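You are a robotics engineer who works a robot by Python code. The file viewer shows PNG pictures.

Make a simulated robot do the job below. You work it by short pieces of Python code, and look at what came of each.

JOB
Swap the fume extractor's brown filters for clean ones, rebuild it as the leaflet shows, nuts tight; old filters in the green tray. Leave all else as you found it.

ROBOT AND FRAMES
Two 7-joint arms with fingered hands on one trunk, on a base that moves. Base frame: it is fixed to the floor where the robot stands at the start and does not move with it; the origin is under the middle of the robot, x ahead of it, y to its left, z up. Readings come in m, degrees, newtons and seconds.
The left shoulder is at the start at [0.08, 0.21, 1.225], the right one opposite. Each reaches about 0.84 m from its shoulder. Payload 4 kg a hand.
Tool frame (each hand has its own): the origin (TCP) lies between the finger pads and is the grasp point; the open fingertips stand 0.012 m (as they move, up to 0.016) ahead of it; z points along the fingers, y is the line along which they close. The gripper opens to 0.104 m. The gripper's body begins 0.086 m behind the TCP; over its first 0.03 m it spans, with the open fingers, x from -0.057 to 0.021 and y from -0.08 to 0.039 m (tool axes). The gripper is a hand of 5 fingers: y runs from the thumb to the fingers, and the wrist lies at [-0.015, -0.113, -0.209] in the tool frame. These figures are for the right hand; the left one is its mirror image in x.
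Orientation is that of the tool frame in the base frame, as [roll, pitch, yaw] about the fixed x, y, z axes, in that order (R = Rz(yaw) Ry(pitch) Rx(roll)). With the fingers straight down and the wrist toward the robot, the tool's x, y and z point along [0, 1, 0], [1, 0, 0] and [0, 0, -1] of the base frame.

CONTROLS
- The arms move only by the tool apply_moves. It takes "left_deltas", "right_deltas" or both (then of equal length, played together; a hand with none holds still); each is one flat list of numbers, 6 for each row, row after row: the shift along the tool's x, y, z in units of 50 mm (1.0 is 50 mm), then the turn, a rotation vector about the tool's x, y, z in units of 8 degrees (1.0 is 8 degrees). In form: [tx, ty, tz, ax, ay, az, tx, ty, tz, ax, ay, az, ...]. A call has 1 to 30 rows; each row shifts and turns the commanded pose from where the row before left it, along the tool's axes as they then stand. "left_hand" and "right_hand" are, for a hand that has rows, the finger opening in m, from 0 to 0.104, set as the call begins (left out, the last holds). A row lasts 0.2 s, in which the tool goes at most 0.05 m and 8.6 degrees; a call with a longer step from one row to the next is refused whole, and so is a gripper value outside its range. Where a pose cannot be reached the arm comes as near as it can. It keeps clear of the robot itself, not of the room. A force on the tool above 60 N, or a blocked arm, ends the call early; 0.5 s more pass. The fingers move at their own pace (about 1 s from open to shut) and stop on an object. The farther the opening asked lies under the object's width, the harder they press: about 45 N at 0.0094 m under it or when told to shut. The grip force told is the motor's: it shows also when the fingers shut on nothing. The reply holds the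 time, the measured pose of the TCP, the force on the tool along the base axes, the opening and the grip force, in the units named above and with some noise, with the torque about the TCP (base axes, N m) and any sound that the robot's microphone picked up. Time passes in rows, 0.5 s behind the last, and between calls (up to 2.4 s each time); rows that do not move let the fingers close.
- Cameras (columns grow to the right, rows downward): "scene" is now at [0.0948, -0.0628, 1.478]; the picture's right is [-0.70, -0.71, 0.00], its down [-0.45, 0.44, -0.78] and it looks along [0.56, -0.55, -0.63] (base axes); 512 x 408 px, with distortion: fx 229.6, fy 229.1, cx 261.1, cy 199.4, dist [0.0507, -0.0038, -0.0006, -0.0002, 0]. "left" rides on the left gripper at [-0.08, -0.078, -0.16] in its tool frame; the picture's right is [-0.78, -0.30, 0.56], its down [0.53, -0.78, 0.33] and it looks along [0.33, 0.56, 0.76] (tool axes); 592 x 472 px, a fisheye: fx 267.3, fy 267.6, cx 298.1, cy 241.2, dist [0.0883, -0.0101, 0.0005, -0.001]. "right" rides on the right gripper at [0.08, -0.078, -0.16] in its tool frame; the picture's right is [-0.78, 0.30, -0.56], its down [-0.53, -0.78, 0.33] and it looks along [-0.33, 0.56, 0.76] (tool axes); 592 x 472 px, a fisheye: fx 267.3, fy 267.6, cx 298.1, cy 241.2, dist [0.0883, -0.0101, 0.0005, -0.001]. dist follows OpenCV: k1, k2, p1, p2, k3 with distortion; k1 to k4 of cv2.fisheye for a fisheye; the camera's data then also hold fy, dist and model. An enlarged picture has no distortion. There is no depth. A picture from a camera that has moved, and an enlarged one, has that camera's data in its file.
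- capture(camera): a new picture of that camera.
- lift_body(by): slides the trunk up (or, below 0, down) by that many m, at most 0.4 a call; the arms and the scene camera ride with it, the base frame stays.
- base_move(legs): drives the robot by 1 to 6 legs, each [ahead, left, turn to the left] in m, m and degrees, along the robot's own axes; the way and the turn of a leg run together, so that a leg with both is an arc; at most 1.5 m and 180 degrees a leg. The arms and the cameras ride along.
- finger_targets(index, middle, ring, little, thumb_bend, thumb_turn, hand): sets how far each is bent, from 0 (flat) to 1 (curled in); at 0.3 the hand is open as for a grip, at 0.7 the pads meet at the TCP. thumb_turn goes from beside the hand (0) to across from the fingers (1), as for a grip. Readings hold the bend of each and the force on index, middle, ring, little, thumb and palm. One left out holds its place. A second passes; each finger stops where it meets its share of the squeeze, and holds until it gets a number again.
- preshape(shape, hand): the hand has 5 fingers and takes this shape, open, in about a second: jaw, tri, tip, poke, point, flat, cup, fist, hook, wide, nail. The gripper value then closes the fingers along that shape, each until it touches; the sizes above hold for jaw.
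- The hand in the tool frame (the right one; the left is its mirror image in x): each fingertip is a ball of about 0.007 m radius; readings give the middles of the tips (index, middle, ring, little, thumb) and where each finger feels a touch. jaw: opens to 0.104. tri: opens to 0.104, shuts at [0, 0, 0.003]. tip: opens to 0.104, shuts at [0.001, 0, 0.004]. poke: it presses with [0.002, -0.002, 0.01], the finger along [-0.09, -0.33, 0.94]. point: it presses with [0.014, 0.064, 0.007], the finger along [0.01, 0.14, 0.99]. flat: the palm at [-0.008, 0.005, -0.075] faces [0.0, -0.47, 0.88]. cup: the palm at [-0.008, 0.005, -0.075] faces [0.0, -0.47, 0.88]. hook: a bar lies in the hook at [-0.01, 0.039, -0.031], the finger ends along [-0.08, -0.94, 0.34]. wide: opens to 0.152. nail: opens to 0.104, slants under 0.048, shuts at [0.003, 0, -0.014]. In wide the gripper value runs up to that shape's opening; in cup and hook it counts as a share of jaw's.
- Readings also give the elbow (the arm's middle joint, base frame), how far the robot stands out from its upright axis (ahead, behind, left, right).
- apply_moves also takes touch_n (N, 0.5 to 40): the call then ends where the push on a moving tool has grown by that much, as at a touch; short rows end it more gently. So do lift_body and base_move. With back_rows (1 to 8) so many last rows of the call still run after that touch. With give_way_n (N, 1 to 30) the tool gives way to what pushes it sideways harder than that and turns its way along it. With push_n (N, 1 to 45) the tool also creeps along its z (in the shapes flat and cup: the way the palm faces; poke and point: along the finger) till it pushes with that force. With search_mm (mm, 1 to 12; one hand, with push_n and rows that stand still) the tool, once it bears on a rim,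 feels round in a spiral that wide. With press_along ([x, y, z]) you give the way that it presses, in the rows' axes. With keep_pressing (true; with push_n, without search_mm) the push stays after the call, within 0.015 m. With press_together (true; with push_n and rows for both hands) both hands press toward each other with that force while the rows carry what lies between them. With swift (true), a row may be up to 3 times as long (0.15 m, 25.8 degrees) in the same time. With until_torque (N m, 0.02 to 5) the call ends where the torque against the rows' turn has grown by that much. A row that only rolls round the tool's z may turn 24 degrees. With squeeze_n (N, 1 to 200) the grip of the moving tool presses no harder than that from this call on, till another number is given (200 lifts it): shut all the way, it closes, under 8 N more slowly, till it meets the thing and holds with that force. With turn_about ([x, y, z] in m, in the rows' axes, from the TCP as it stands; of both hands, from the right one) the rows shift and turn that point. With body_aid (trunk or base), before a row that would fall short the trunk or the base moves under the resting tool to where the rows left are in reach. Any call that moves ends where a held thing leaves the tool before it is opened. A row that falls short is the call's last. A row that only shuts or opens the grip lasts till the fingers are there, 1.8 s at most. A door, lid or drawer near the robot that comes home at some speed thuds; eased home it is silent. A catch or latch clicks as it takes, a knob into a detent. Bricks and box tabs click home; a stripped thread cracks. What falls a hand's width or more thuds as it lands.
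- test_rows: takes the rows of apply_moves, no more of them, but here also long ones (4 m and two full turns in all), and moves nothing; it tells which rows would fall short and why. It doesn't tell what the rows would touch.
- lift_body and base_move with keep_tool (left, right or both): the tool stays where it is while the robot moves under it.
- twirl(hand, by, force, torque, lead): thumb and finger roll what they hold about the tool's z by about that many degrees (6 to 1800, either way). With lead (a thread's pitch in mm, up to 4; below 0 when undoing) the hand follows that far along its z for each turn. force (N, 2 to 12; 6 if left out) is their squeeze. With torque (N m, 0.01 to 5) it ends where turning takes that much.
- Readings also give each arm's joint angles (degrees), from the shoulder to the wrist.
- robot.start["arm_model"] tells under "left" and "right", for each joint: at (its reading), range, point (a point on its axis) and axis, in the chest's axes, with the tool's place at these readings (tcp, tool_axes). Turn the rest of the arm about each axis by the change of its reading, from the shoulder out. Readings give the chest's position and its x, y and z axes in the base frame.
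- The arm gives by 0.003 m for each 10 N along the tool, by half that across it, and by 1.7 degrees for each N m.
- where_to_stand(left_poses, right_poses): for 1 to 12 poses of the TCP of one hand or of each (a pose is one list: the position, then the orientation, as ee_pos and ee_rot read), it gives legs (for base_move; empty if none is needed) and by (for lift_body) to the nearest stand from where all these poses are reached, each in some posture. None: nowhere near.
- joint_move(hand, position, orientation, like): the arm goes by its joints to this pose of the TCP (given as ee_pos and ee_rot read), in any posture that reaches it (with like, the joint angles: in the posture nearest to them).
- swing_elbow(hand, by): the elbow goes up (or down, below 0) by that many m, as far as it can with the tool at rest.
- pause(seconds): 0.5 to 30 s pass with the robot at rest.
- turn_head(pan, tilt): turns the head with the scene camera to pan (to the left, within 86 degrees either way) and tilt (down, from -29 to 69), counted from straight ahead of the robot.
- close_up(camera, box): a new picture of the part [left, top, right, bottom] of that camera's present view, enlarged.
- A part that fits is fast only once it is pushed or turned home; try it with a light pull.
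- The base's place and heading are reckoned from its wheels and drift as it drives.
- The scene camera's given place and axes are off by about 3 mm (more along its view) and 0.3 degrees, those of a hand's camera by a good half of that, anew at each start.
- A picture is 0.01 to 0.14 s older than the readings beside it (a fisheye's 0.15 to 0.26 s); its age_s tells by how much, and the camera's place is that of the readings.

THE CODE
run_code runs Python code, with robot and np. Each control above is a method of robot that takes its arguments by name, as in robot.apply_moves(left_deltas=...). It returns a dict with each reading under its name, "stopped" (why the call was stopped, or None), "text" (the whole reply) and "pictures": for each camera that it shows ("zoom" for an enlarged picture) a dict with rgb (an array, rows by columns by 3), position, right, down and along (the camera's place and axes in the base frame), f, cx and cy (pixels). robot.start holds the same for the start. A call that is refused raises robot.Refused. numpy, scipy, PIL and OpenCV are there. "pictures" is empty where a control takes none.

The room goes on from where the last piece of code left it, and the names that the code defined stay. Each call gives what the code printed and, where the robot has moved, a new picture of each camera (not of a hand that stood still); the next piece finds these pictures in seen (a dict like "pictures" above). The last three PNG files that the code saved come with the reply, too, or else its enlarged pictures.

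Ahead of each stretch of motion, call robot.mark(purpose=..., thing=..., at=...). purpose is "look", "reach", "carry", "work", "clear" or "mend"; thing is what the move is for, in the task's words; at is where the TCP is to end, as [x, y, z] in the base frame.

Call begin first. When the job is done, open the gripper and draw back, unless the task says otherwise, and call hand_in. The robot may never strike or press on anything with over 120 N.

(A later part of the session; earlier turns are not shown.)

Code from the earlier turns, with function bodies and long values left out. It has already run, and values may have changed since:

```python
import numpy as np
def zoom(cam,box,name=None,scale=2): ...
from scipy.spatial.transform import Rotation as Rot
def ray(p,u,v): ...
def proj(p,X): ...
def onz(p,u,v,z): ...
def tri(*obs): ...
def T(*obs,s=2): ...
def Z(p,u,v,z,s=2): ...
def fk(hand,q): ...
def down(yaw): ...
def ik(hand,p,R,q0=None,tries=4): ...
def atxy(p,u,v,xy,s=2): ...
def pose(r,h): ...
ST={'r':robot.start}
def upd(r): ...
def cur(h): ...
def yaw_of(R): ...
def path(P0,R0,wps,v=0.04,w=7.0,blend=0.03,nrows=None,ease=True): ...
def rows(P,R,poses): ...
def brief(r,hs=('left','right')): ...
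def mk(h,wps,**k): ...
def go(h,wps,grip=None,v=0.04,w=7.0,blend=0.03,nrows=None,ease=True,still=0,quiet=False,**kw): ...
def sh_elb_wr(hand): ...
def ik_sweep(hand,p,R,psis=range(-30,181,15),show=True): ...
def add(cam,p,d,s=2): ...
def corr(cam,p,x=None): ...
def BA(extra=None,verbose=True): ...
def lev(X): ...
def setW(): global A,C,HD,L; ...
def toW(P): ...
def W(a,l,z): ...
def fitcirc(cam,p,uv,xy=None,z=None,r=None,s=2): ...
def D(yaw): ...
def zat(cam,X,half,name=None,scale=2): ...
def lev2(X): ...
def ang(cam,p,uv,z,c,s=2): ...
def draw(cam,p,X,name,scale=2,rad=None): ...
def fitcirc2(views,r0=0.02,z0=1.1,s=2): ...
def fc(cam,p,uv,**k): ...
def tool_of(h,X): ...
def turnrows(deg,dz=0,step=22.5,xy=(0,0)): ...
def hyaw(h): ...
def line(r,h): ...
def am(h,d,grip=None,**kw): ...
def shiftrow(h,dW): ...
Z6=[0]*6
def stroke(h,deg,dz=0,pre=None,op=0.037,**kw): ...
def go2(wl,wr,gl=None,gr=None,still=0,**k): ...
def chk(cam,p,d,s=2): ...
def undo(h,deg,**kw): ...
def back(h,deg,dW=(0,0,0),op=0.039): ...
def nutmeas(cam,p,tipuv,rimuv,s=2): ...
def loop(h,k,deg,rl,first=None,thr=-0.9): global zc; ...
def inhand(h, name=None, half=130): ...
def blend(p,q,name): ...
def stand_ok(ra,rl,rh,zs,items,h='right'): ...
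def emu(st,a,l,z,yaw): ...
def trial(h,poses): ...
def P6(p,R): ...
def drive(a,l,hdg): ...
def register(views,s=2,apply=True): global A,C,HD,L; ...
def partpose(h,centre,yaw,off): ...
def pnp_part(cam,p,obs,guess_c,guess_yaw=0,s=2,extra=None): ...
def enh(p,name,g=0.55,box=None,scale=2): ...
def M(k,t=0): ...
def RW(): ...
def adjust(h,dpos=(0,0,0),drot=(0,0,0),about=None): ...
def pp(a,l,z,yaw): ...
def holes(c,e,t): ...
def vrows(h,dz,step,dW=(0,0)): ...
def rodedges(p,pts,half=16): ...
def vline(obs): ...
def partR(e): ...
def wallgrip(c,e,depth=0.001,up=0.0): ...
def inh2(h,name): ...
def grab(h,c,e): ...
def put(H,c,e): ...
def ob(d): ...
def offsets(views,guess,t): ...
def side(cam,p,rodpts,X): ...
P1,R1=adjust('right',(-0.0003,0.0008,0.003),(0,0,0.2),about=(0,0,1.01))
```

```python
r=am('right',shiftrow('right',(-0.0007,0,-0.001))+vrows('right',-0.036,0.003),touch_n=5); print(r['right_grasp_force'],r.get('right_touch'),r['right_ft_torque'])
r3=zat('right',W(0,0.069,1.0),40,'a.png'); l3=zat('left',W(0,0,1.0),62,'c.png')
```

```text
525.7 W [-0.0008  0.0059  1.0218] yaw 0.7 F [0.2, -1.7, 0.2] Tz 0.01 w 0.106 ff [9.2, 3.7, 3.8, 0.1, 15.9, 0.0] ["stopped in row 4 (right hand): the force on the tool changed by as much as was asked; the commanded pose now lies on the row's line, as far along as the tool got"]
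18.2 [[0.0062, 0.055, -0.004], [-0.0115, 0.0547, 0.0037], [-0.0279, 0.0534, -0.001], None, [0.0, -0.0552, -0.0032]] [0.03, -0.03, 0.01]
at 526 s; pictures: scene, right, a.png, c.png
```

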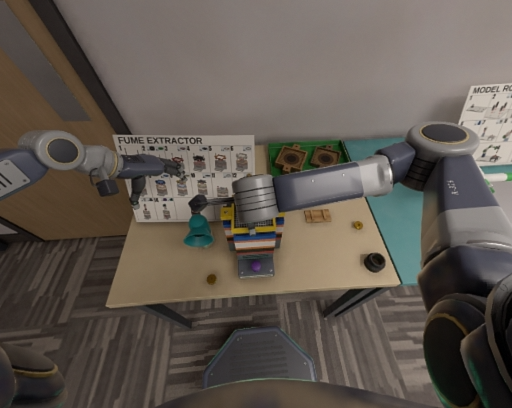

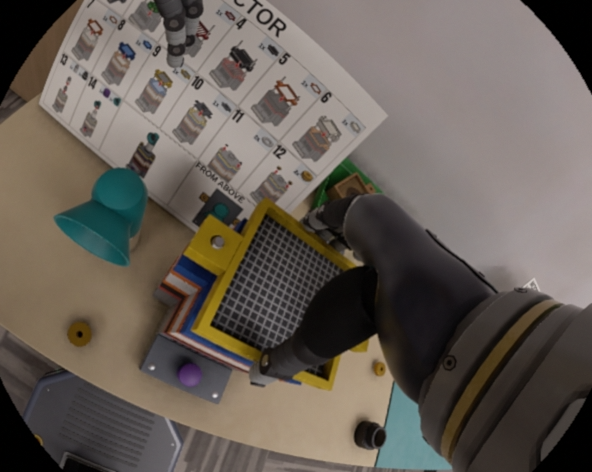

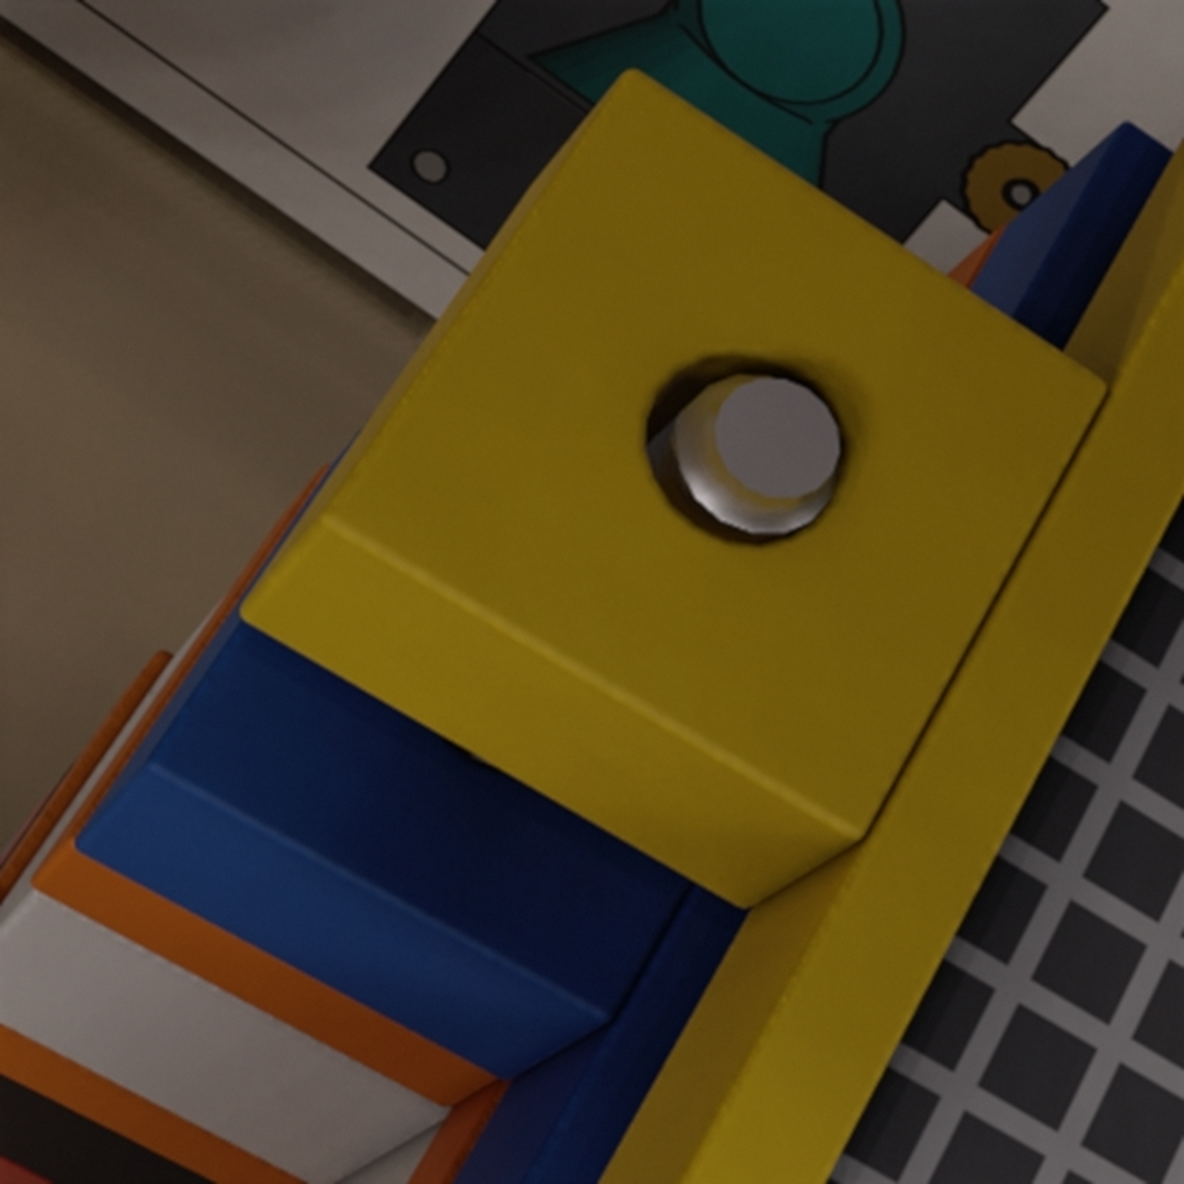

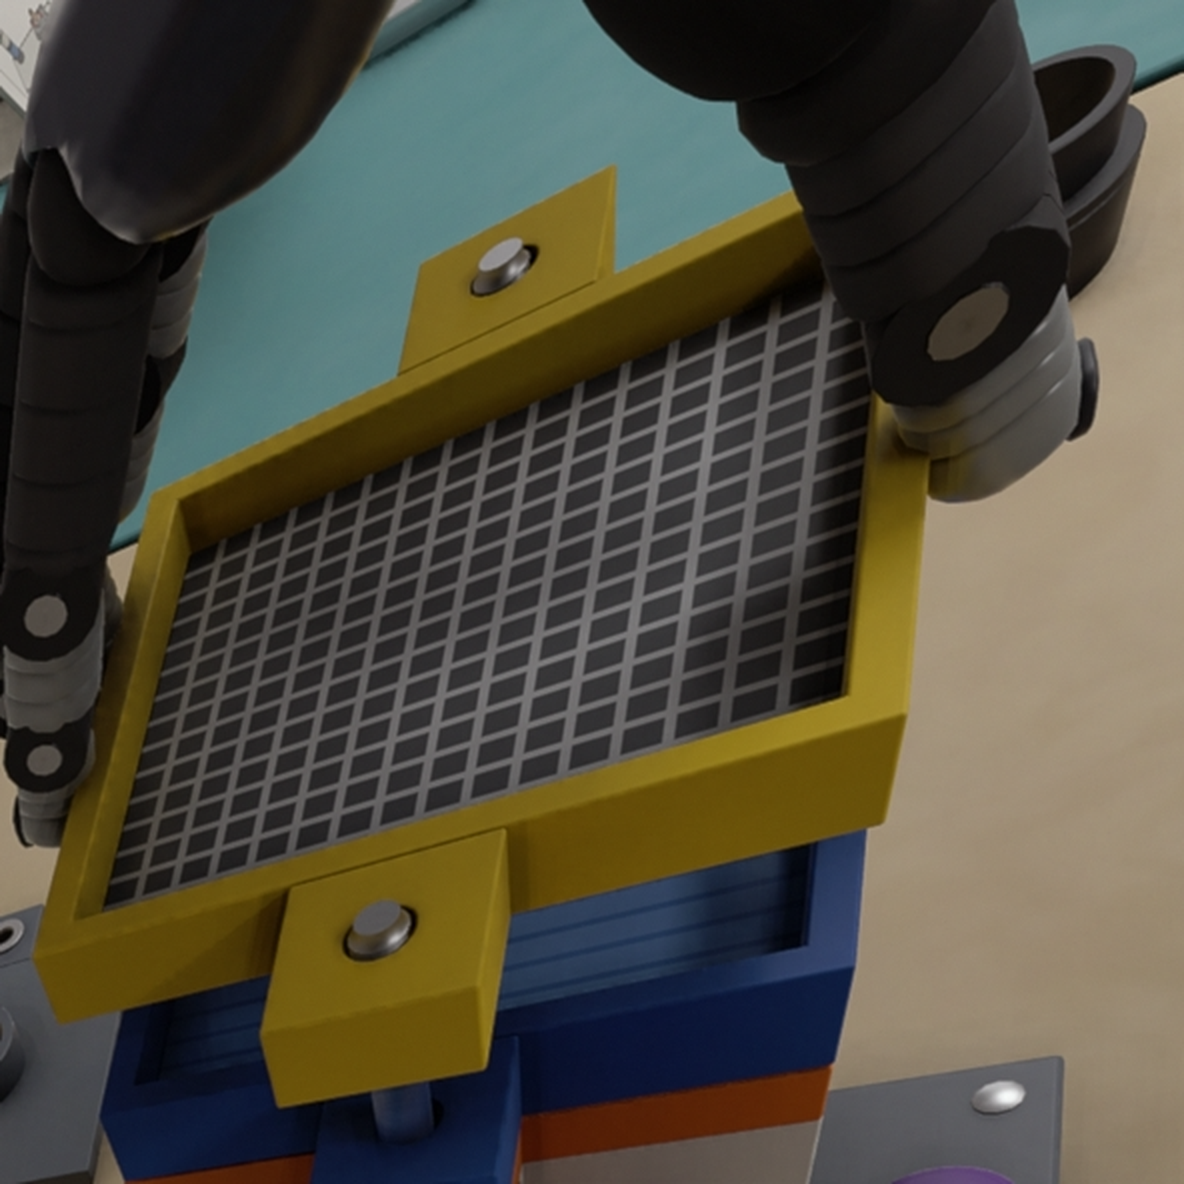

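```python
r=am('right',shiftrow('right',(0,-0.0003,-0.0004))*4+vrows('right',-0.004,0.001),touch_n=7); print(r['right_grasp_force'],r.get('right_touch'),r['right_ft_torque'])
if not r['stopped'] and cur('right')[0][2]<1.0185:
    r=am('right',vrows('right',-0.030,0.004),touch_n=5); print(r['right_grasp_force'],r.get('right_touch'),r['right_ft_torque'])
r3=zat('right',W(0,0.069,1.0),40,'a.png'); l3=zat('left',W(0,0,1.0),62,'c.png')
```

```text
527.8 W [-0.      0.005   1.0211] yaw 0.7 F [0.1, -1.0, 0.9] Tz -0.03 w 0.1067 ff [9.4, 3.9, 3.3, 0.0, 15.6, 0.0] ["stopped in row 8 (right hand): the force on the tool changed by as much as was asked; the commanded pose now lies on the row's line, as far along as the tool got"]
18.1 [[0.0074, 0.055, -0.0037], [-0.0107, 0.0555, 0.0029], [-0.0269, 0.0536, -0.0002], None, [0.0, -0.0549, -0.0032]] [0.0, 0.01, -0.03]
at 528 s; pictures: scene, a.png, c.png
```

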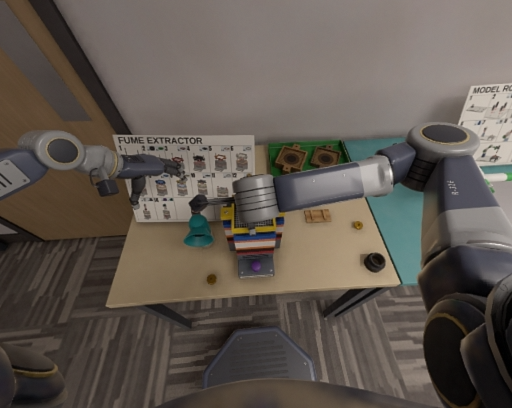

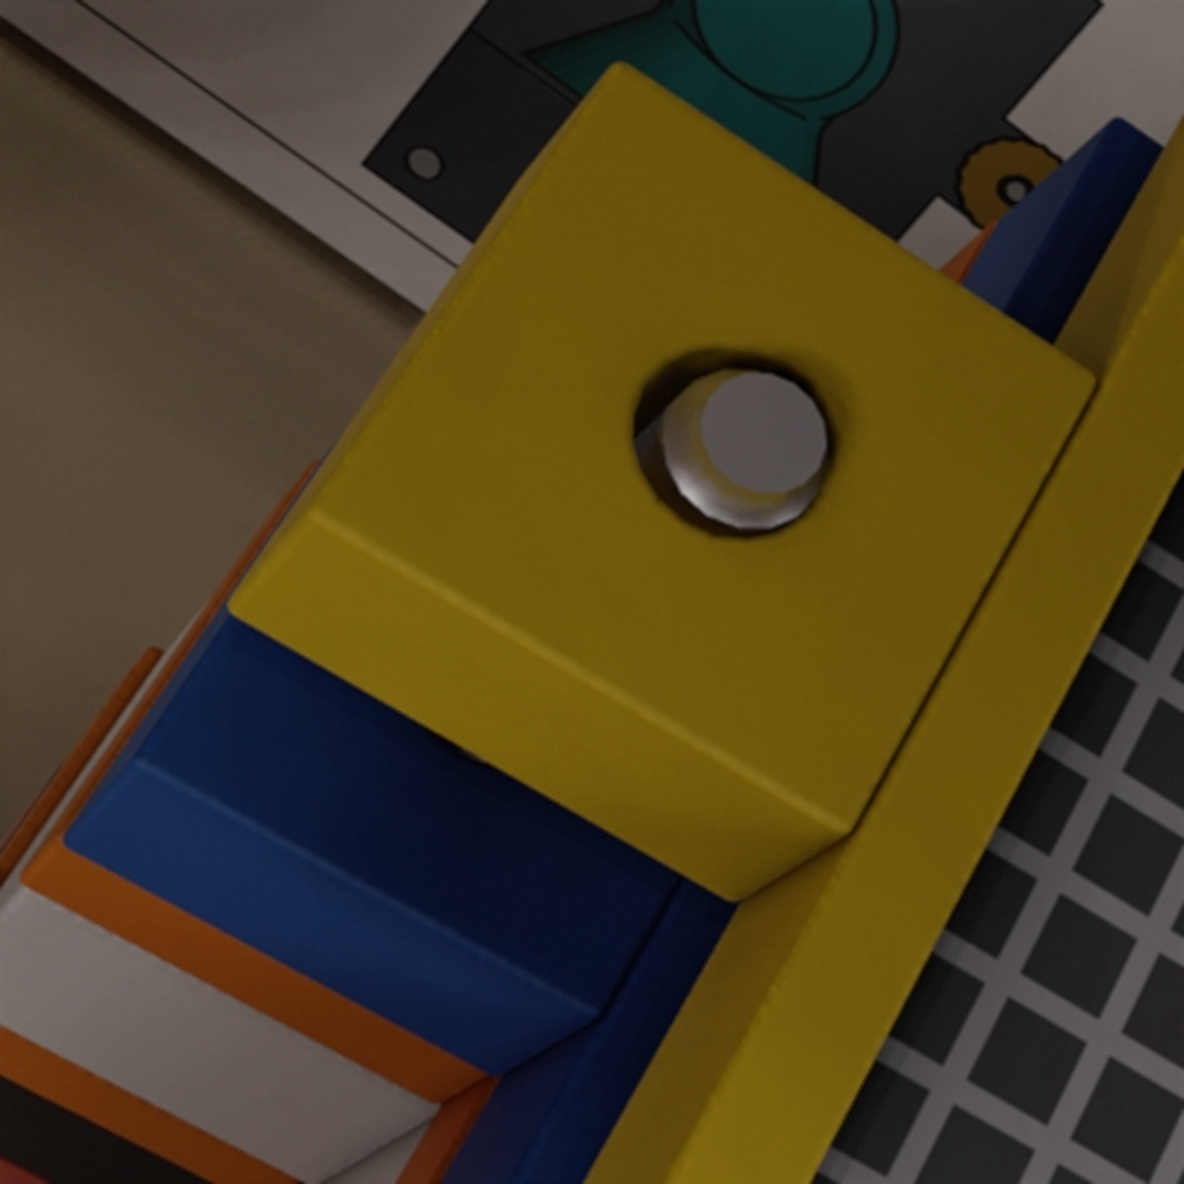

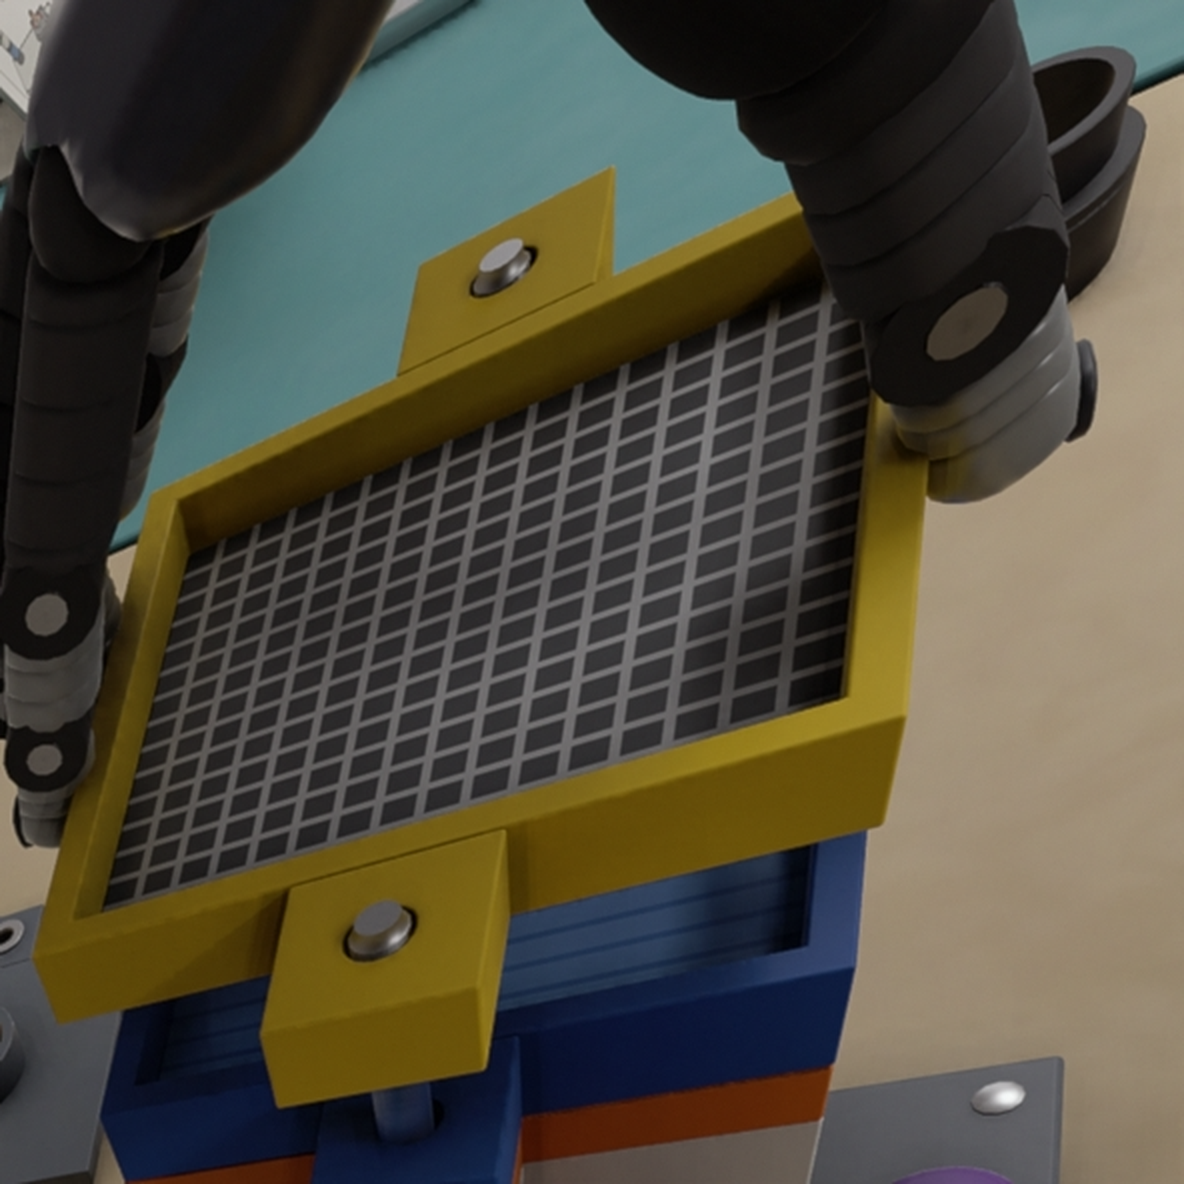

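```python
r=am('right',shiftrow('right',(0,-0.00035,-0.00015))*6); print(r['right_grasp_force'],r.get('right_touch'),r['right_ft_torque'])
r3=zat('right',W(0,0.069,1.0),40,'a.png'); l3=zat('left',W(0,0,1.0),62,'c.png')
```

```text
529.2 W [-0.0011  0.0034  1.0194] yaw 0.7 F [-0.1, 1.5, 0.5] Tz 0.06 w 0.1067 ff [9.2, 3.7, 3.1, 0.0, 15.2, 0.0] 
17.4 [[0.0067, 0.0554, -0.0036], [-0.0102, 0.0543, 0.0032], [-0.0271, 0.0537, -0.0008], None, [0.0008, -0.0552, -0.0033]] [-0.02, -0.03, 0.06]
at 529 s; pictures: scene, a.png, c.png
```

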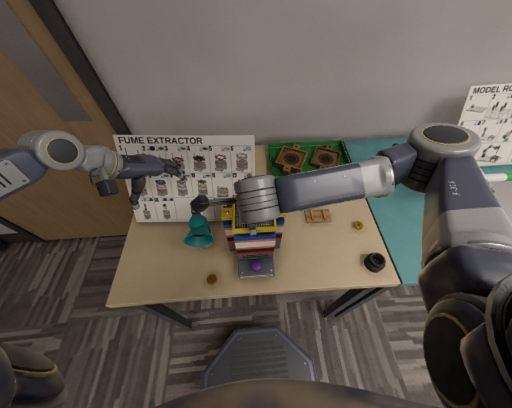

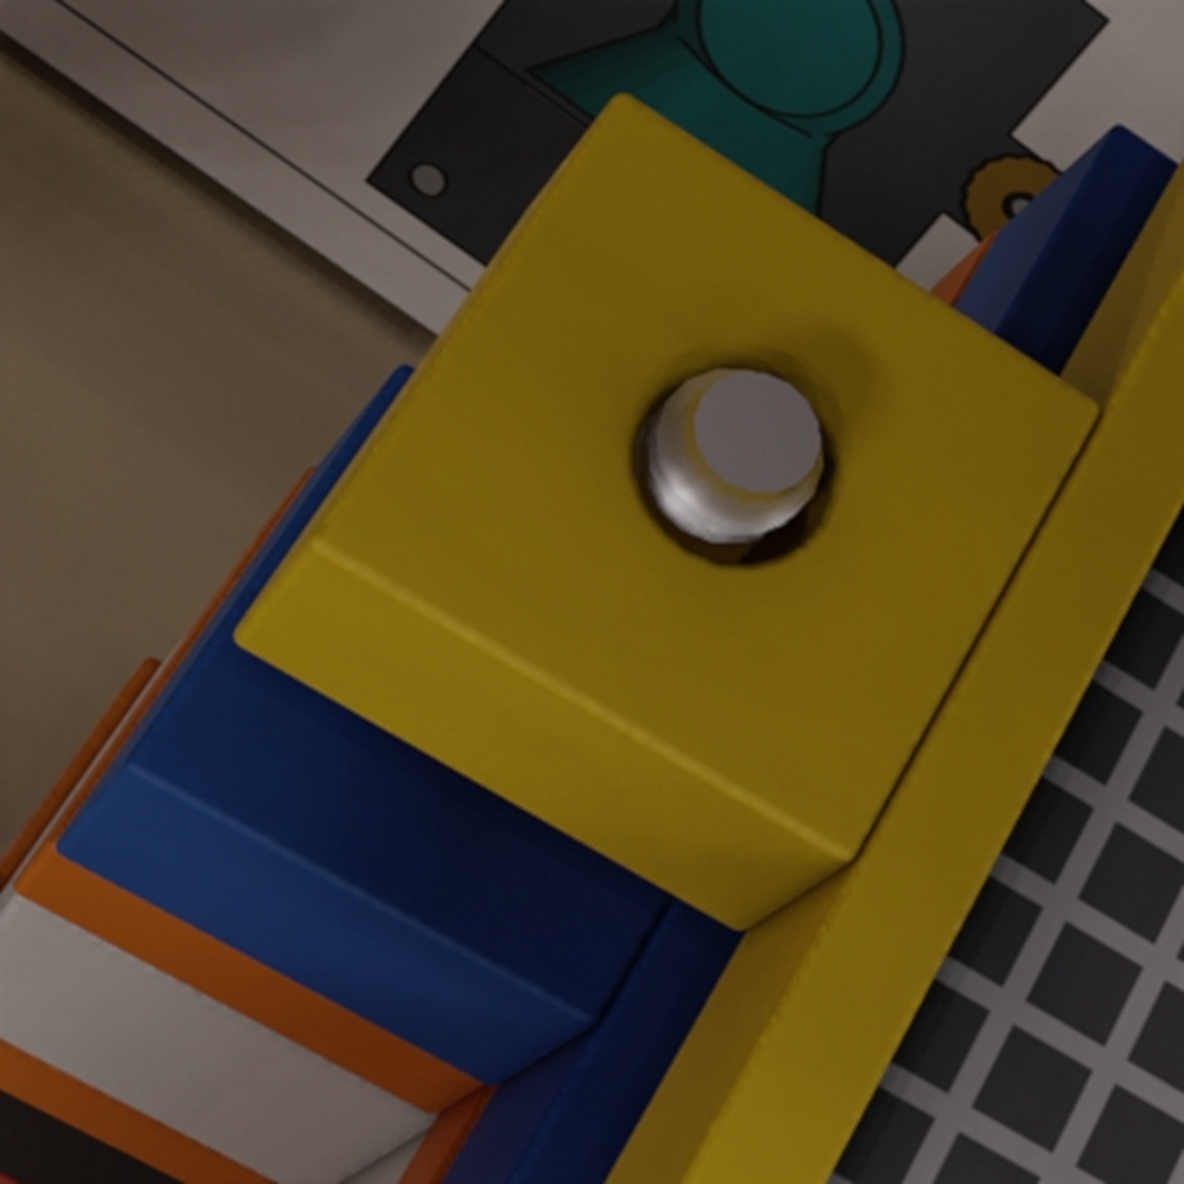

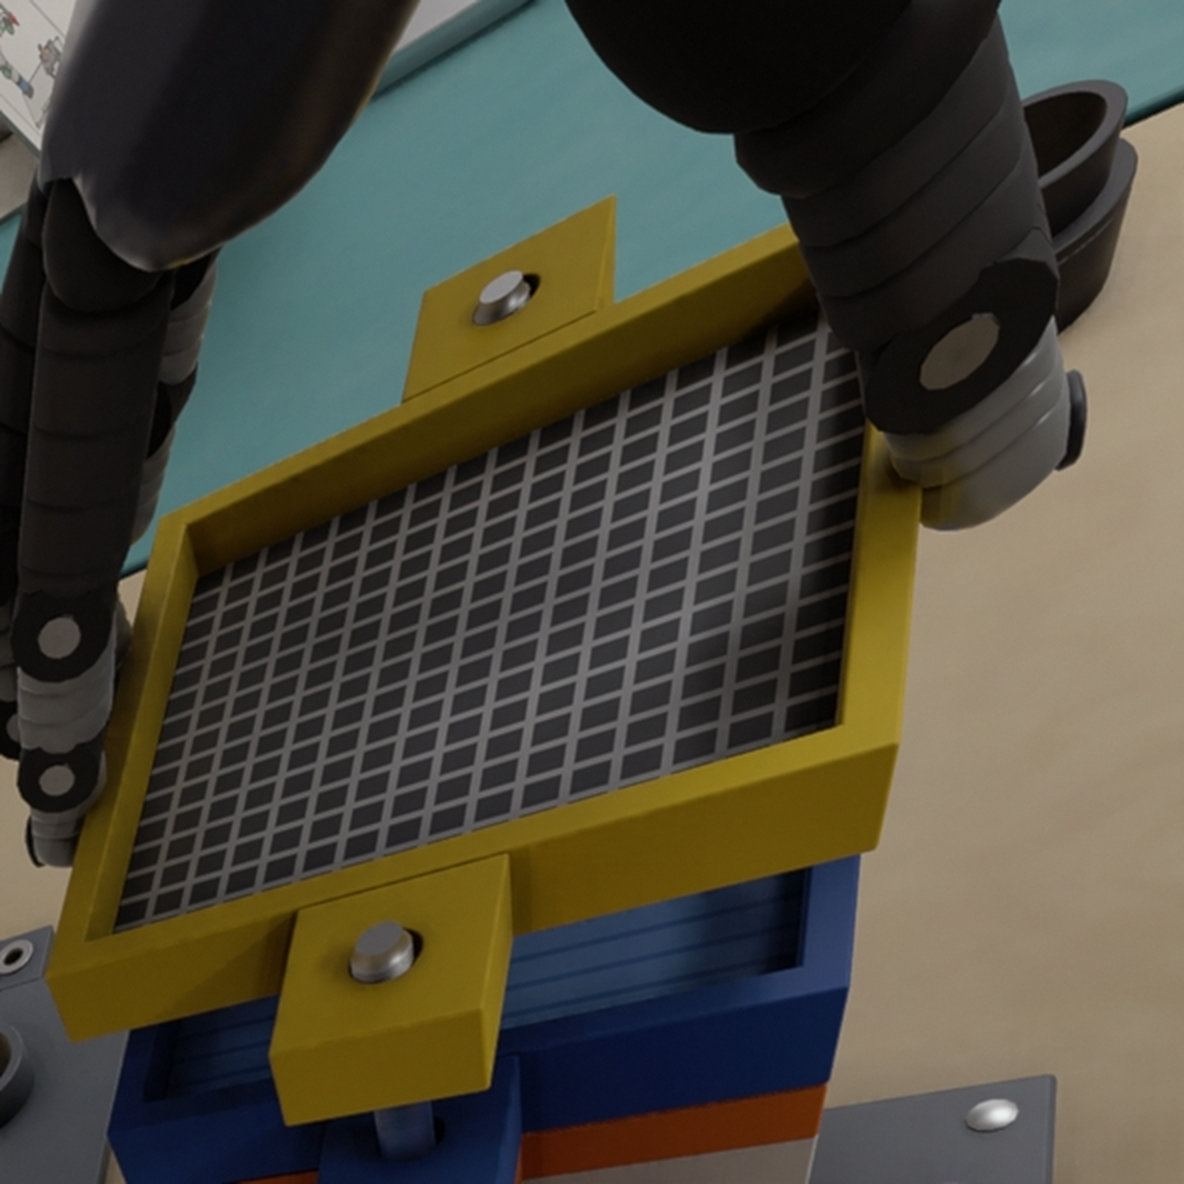

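```python
r=am('right',shiftrow('right',(0.0003,0.0001,-0.0003))*5+vrows('right',-0.032,0.003),touch_n=6); print(r['right_grasp_force'],r.get('right_touch'),r['right_ft_torque'])
r3=zat('right',W(0,0.069,1.0),40,'a.png'); l3=zat('left',W(0,0,1.0),62,'c.png')
```

```text
532.7 W [0.001  0.0034 0.996 ] yaw 1.0 F [0.2, 1.2, 0.2] Tz 0.02 w 0.1073 ff [9.3, 3.9, 3.3, 0.1, 16.5, 0.0] ["stopped in row 15 (right hand): the force on the tool changed by as much as was asked; the commanded pose now lies on the row's line, as far along as the tool got"]
17.9 [[0.0057, 0.0546, -0.0052], [-0.0112, 0.0548, 0.0023], [-0.0268, 0.0546, 0.0003], None, [0.0016, -0.0545, -0.003]] [0.03, 0.03, 0.02]
at 533 s; pictures: scene, right, a.png, c.png
```

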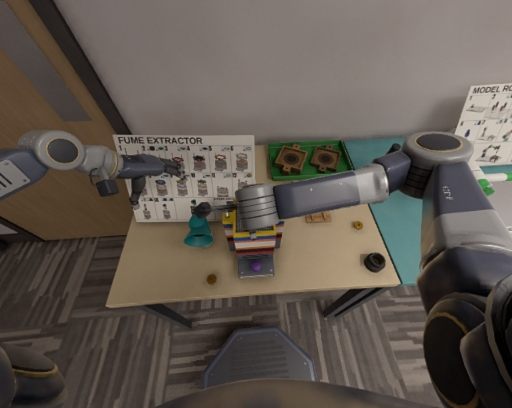

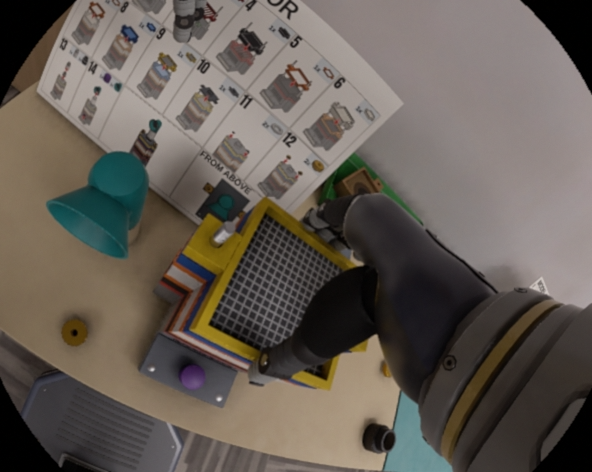

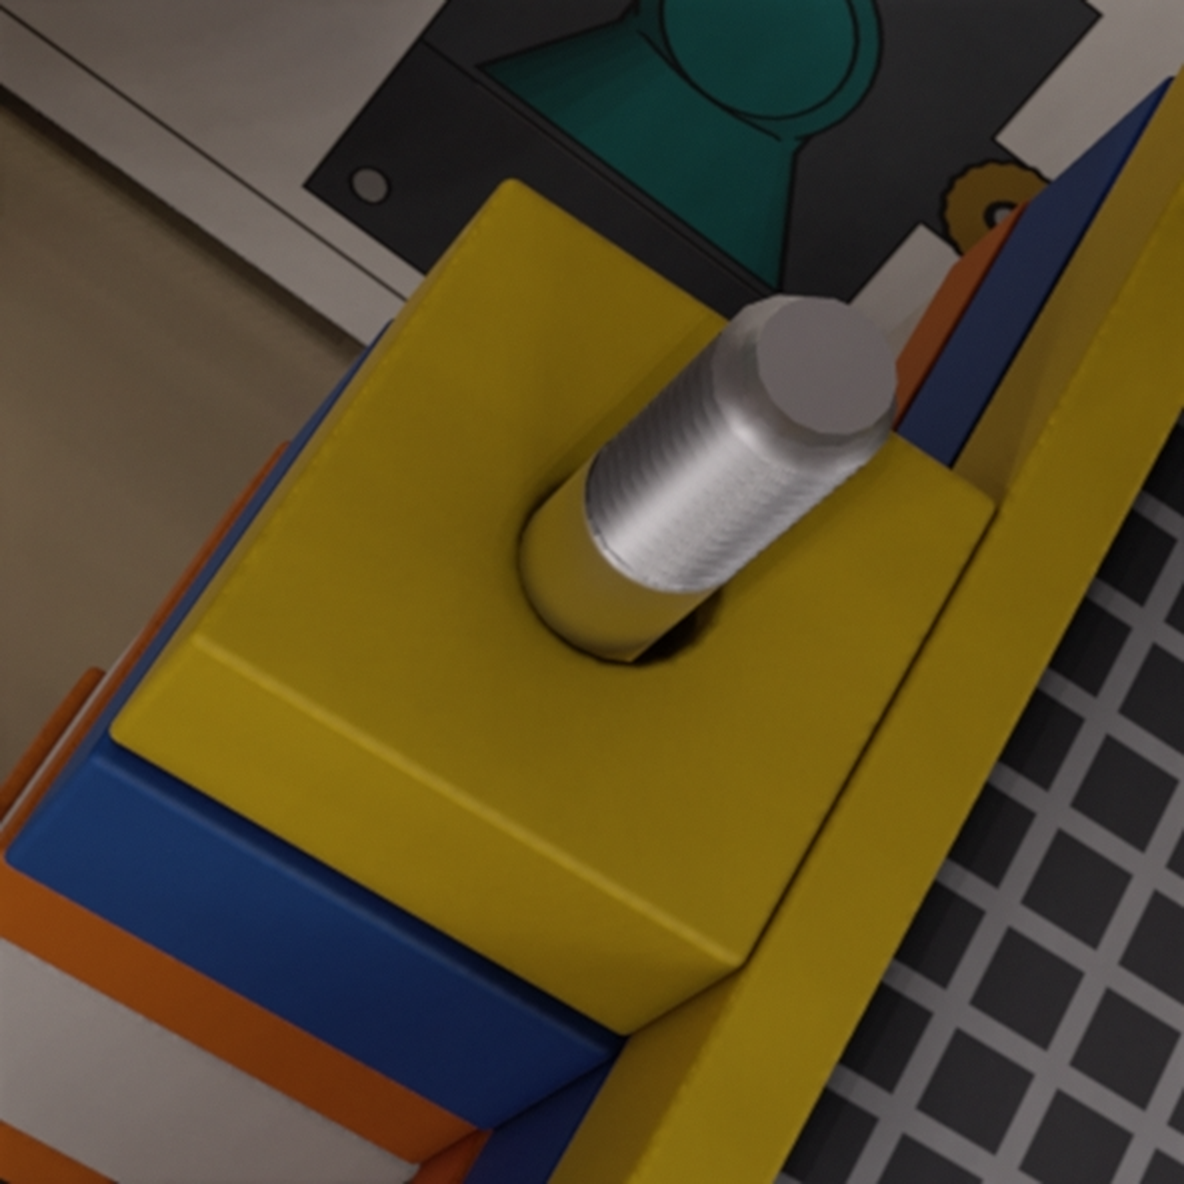

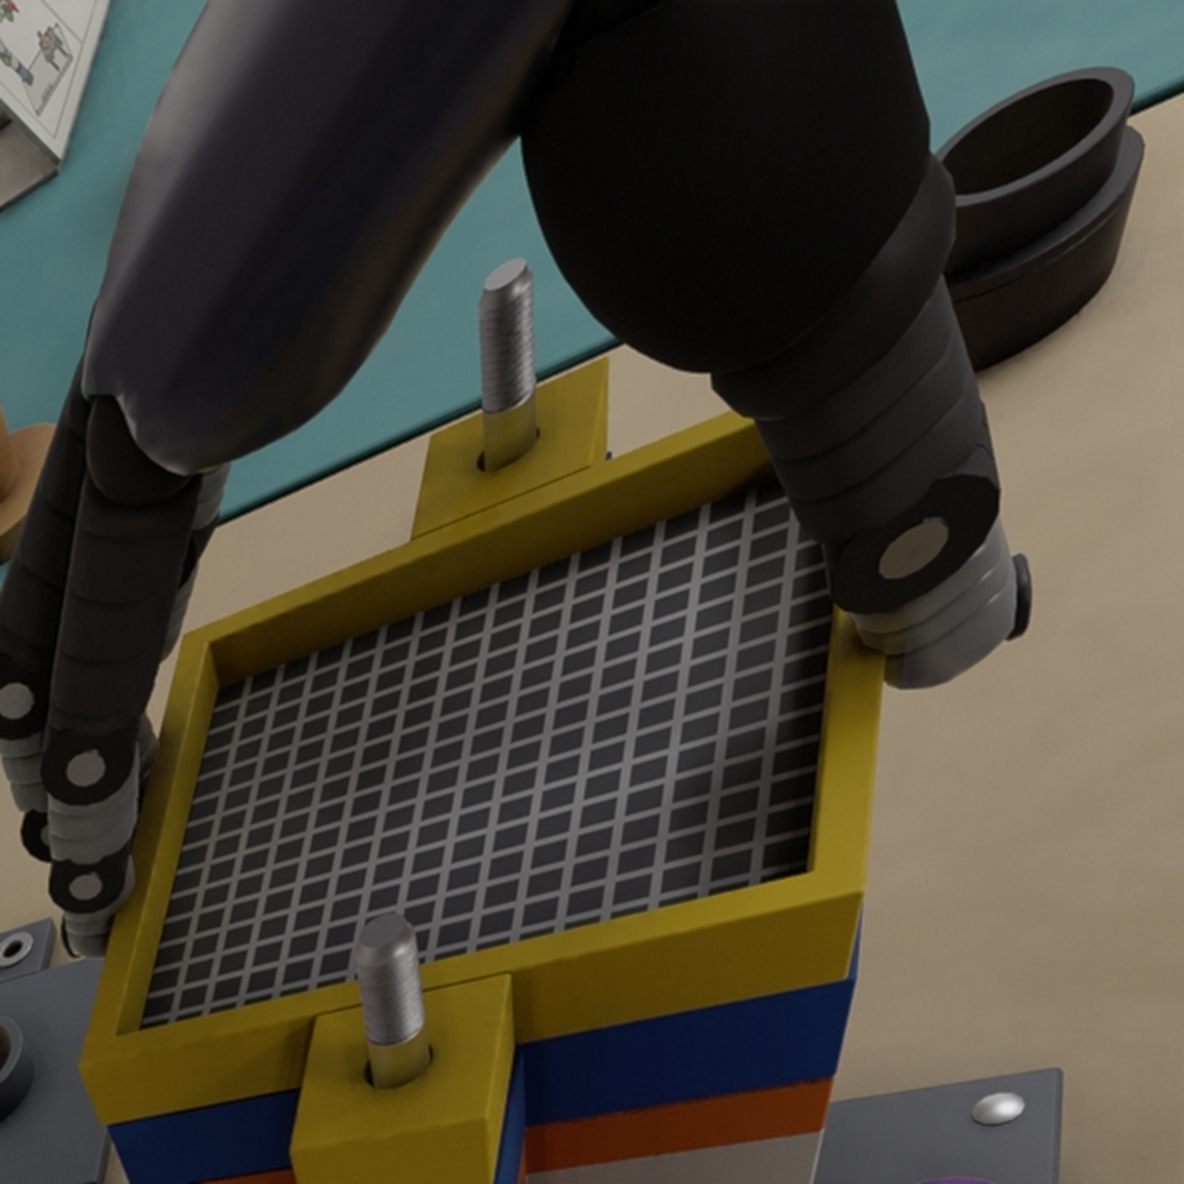

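```python
robot.mark(purpose='clear',thing='yellow mesh frame',at=W(0,0,1.06).tolist())
am('right',Z6*2,0.122)
P,R=cur('right')
robot.mark(purpose='reach',thing='grey lid',at=W(0.1896,-0.1418,0.820).tolist())
r=go('right',[(P+[0,0,0.06],D(0)),(W(0.10,-0.12,1.06),D(18)),(W(0.1896,-0.1418,0.98),D(29.7))],v=0.035,blend=0.03,quiet=True)
r=upd(robot.preshape(shape='tri',hand='right'))
r=go('right',[(W(0.1896,-0.1418,0.848),D(29.7))],grip=0.064,v=0.03)
w1=zoom('right',[130,150,450,470],'a.png'); d1=zat('scene',W(0.19,-0.14,0.81),36,'b.png'); l1=zat('left',W(0,0,1.0),62,'c.png')
```

```text
534.0 W [0.0011 0.0034 0.9955] yaw 0.9 F [-0.4, 0.5, -0.6] Tz 0.0 w 0.1229 ff [0.0, 0.0, 0.0, 0.0, 0.1, 0.1] 
t 539.6 stopped: None
  right pos [ 0.687  -0.7741  0.8464] ('W', array([ 0.1878, -0.1424,  0.8464])) rot [-179.6, 0.0, 101.6] F [0.2, -1.2, 0.5] T [-0.01, -0.03, 0.0] w 0.0657 g 0.1 ff [0.1, 0.0, 0.0, 0.0, 0.0, 0.0] q [37.1, 63.4, -101.4, 61.4, 67.9, -31.6, 4.0]
  note: right joints allow a turn about the tool's z of: [0.0, 0.0]
at 540 s; pictures: scene, right, a.png, b.png, c.png
```

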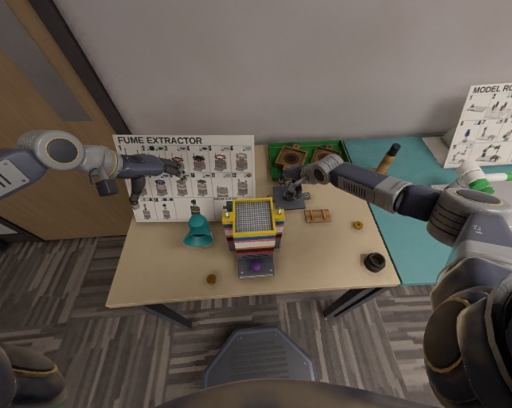

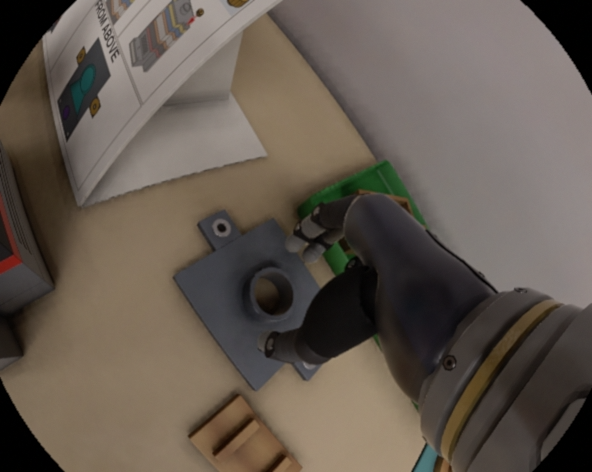

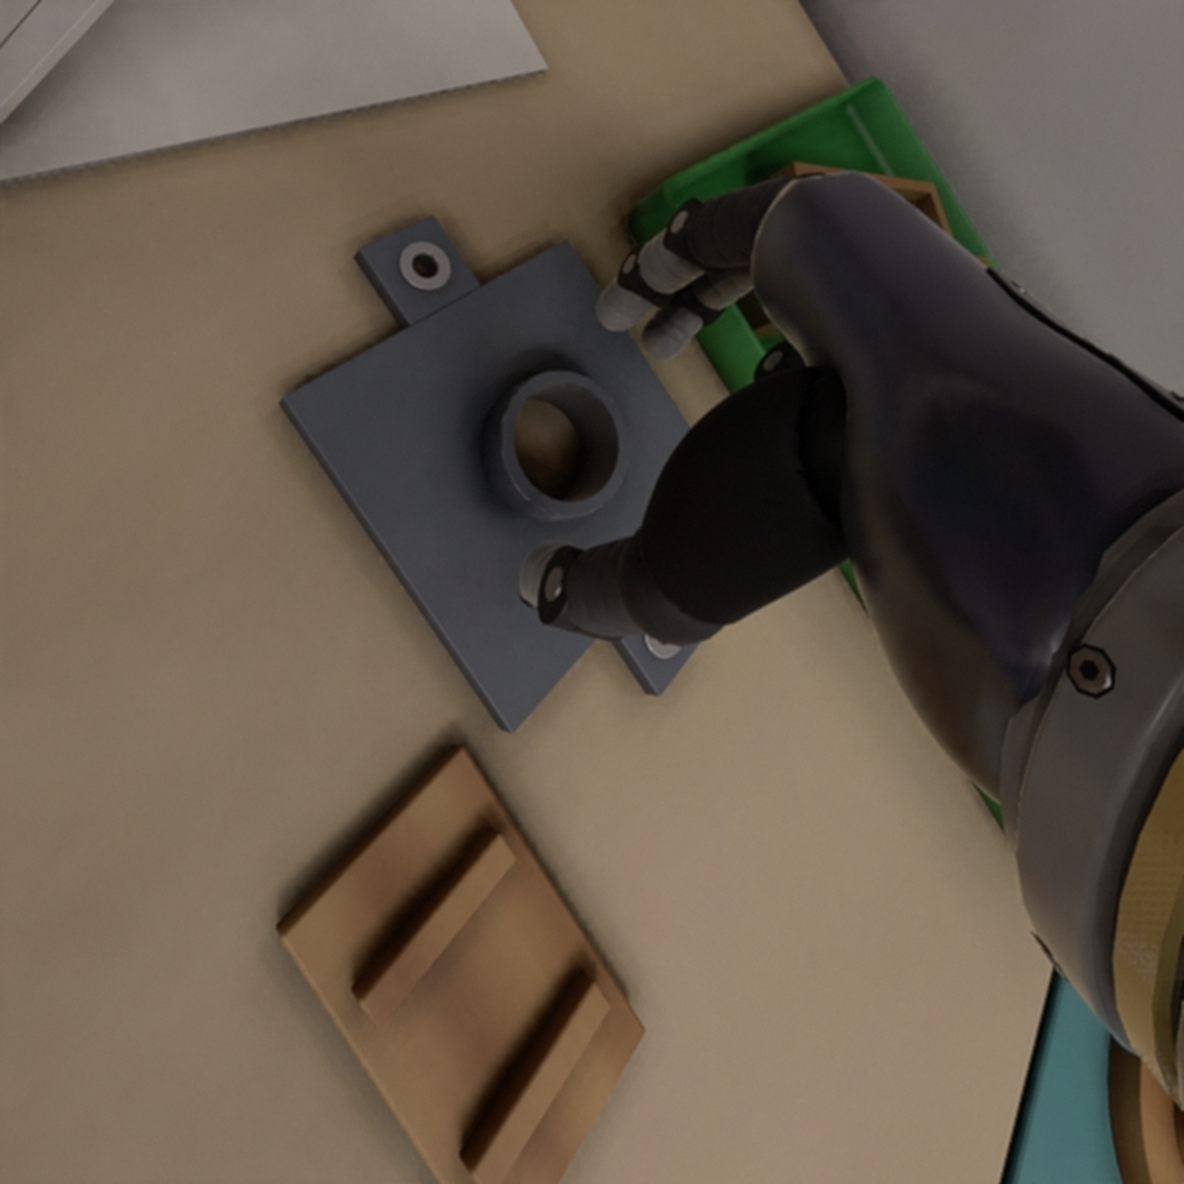

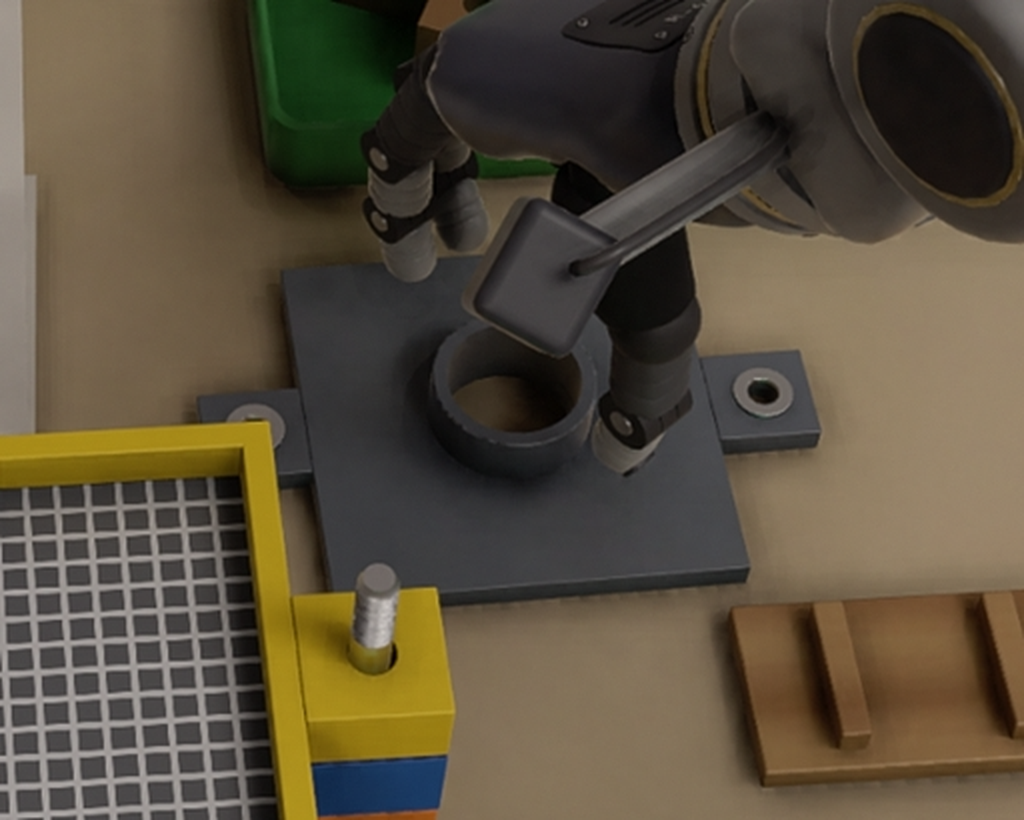

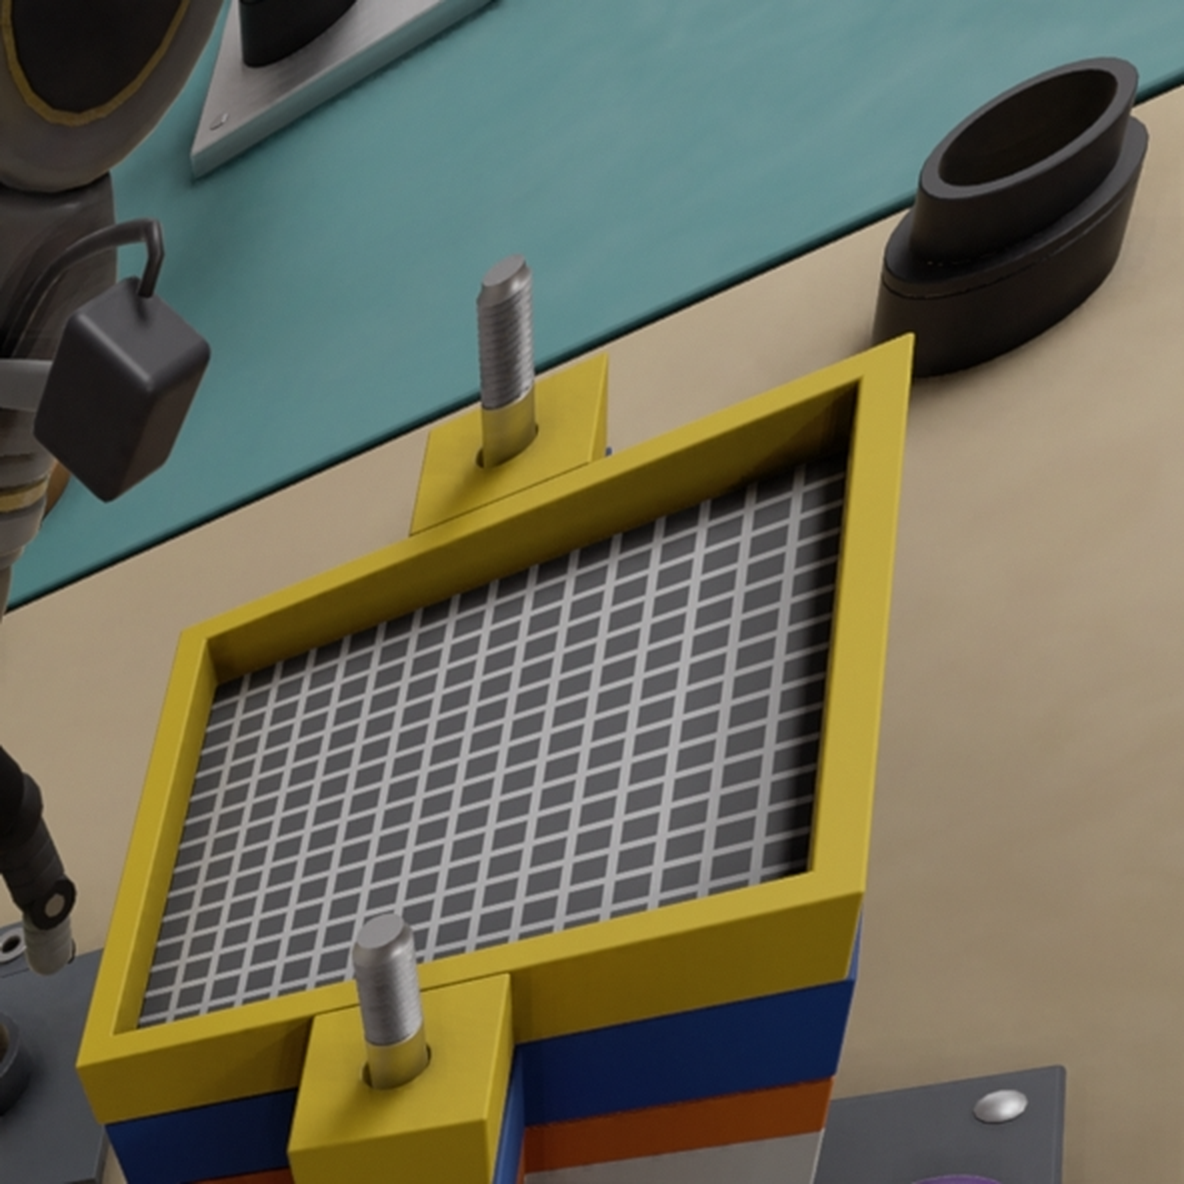

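```python
T_=0.0075
lp=dict(FL=(286,403),FR=(511,731),BL=(569,240),eLF=(359,250),eLB=(434,215),iLF=(410,324),iLB=(481,284),eRF=(658,695))
res=pnp_part('right',w1,ob(lp),(0.19,-0.142,0.8075),0); print(res)
q=corr('right',w1); zt=res[0][2]
print('collar',toW(Z(q,566,444,zt+0.017)),'washerL',toW(Z(q,425,266,zt+0.0016))-(res[0]+Rot.from_euler('xyz',res[1],degrees=True).as_matrix()@np.array(M('hL'))))
rs=pnp_part('scene',d1,ob(dict(BL=(282,270),FR=(748,567),eLB=(198,397),eRB=(800,350),eRF=(820,432),iRF=(722,439),iRB=(702,358),iLB=(299,388))),(0.19,-0.142,0.8075),0); print(rs)
print('washerR',toW(Z(corr('scene',d1),762,392,rs[0][2]+0.0016))-(rs[0]+Rot.from_euler('xyz',rs[1],degrees=True).as_matrix()@np.array(M('hR'))))
```

```text
(array([ 0.1898, -0.1382,  0.8068]), array([ 0.421 , -1.338 ,  2.2015]), array([1.11, 0.2 , 0.92, 0.06, 0.19, 0.97, 0.91, 0.16]))
collar [ 0.188  -0.1383  0.8238] washerL [0.0005 0.0002 0.0011]
(array([ 0.1896, -0.1395,  0.8079]), array([-1.1419,  0.5364,  1.226 ]), array([0.31, 0.28, 0.29, 0.28, 0.56, 0.78, 0.64, 0.17]))
washerR [ 0.0006 -0.0003  0.0002]
at 540 s; pictures: none, as the robot has not moved
```

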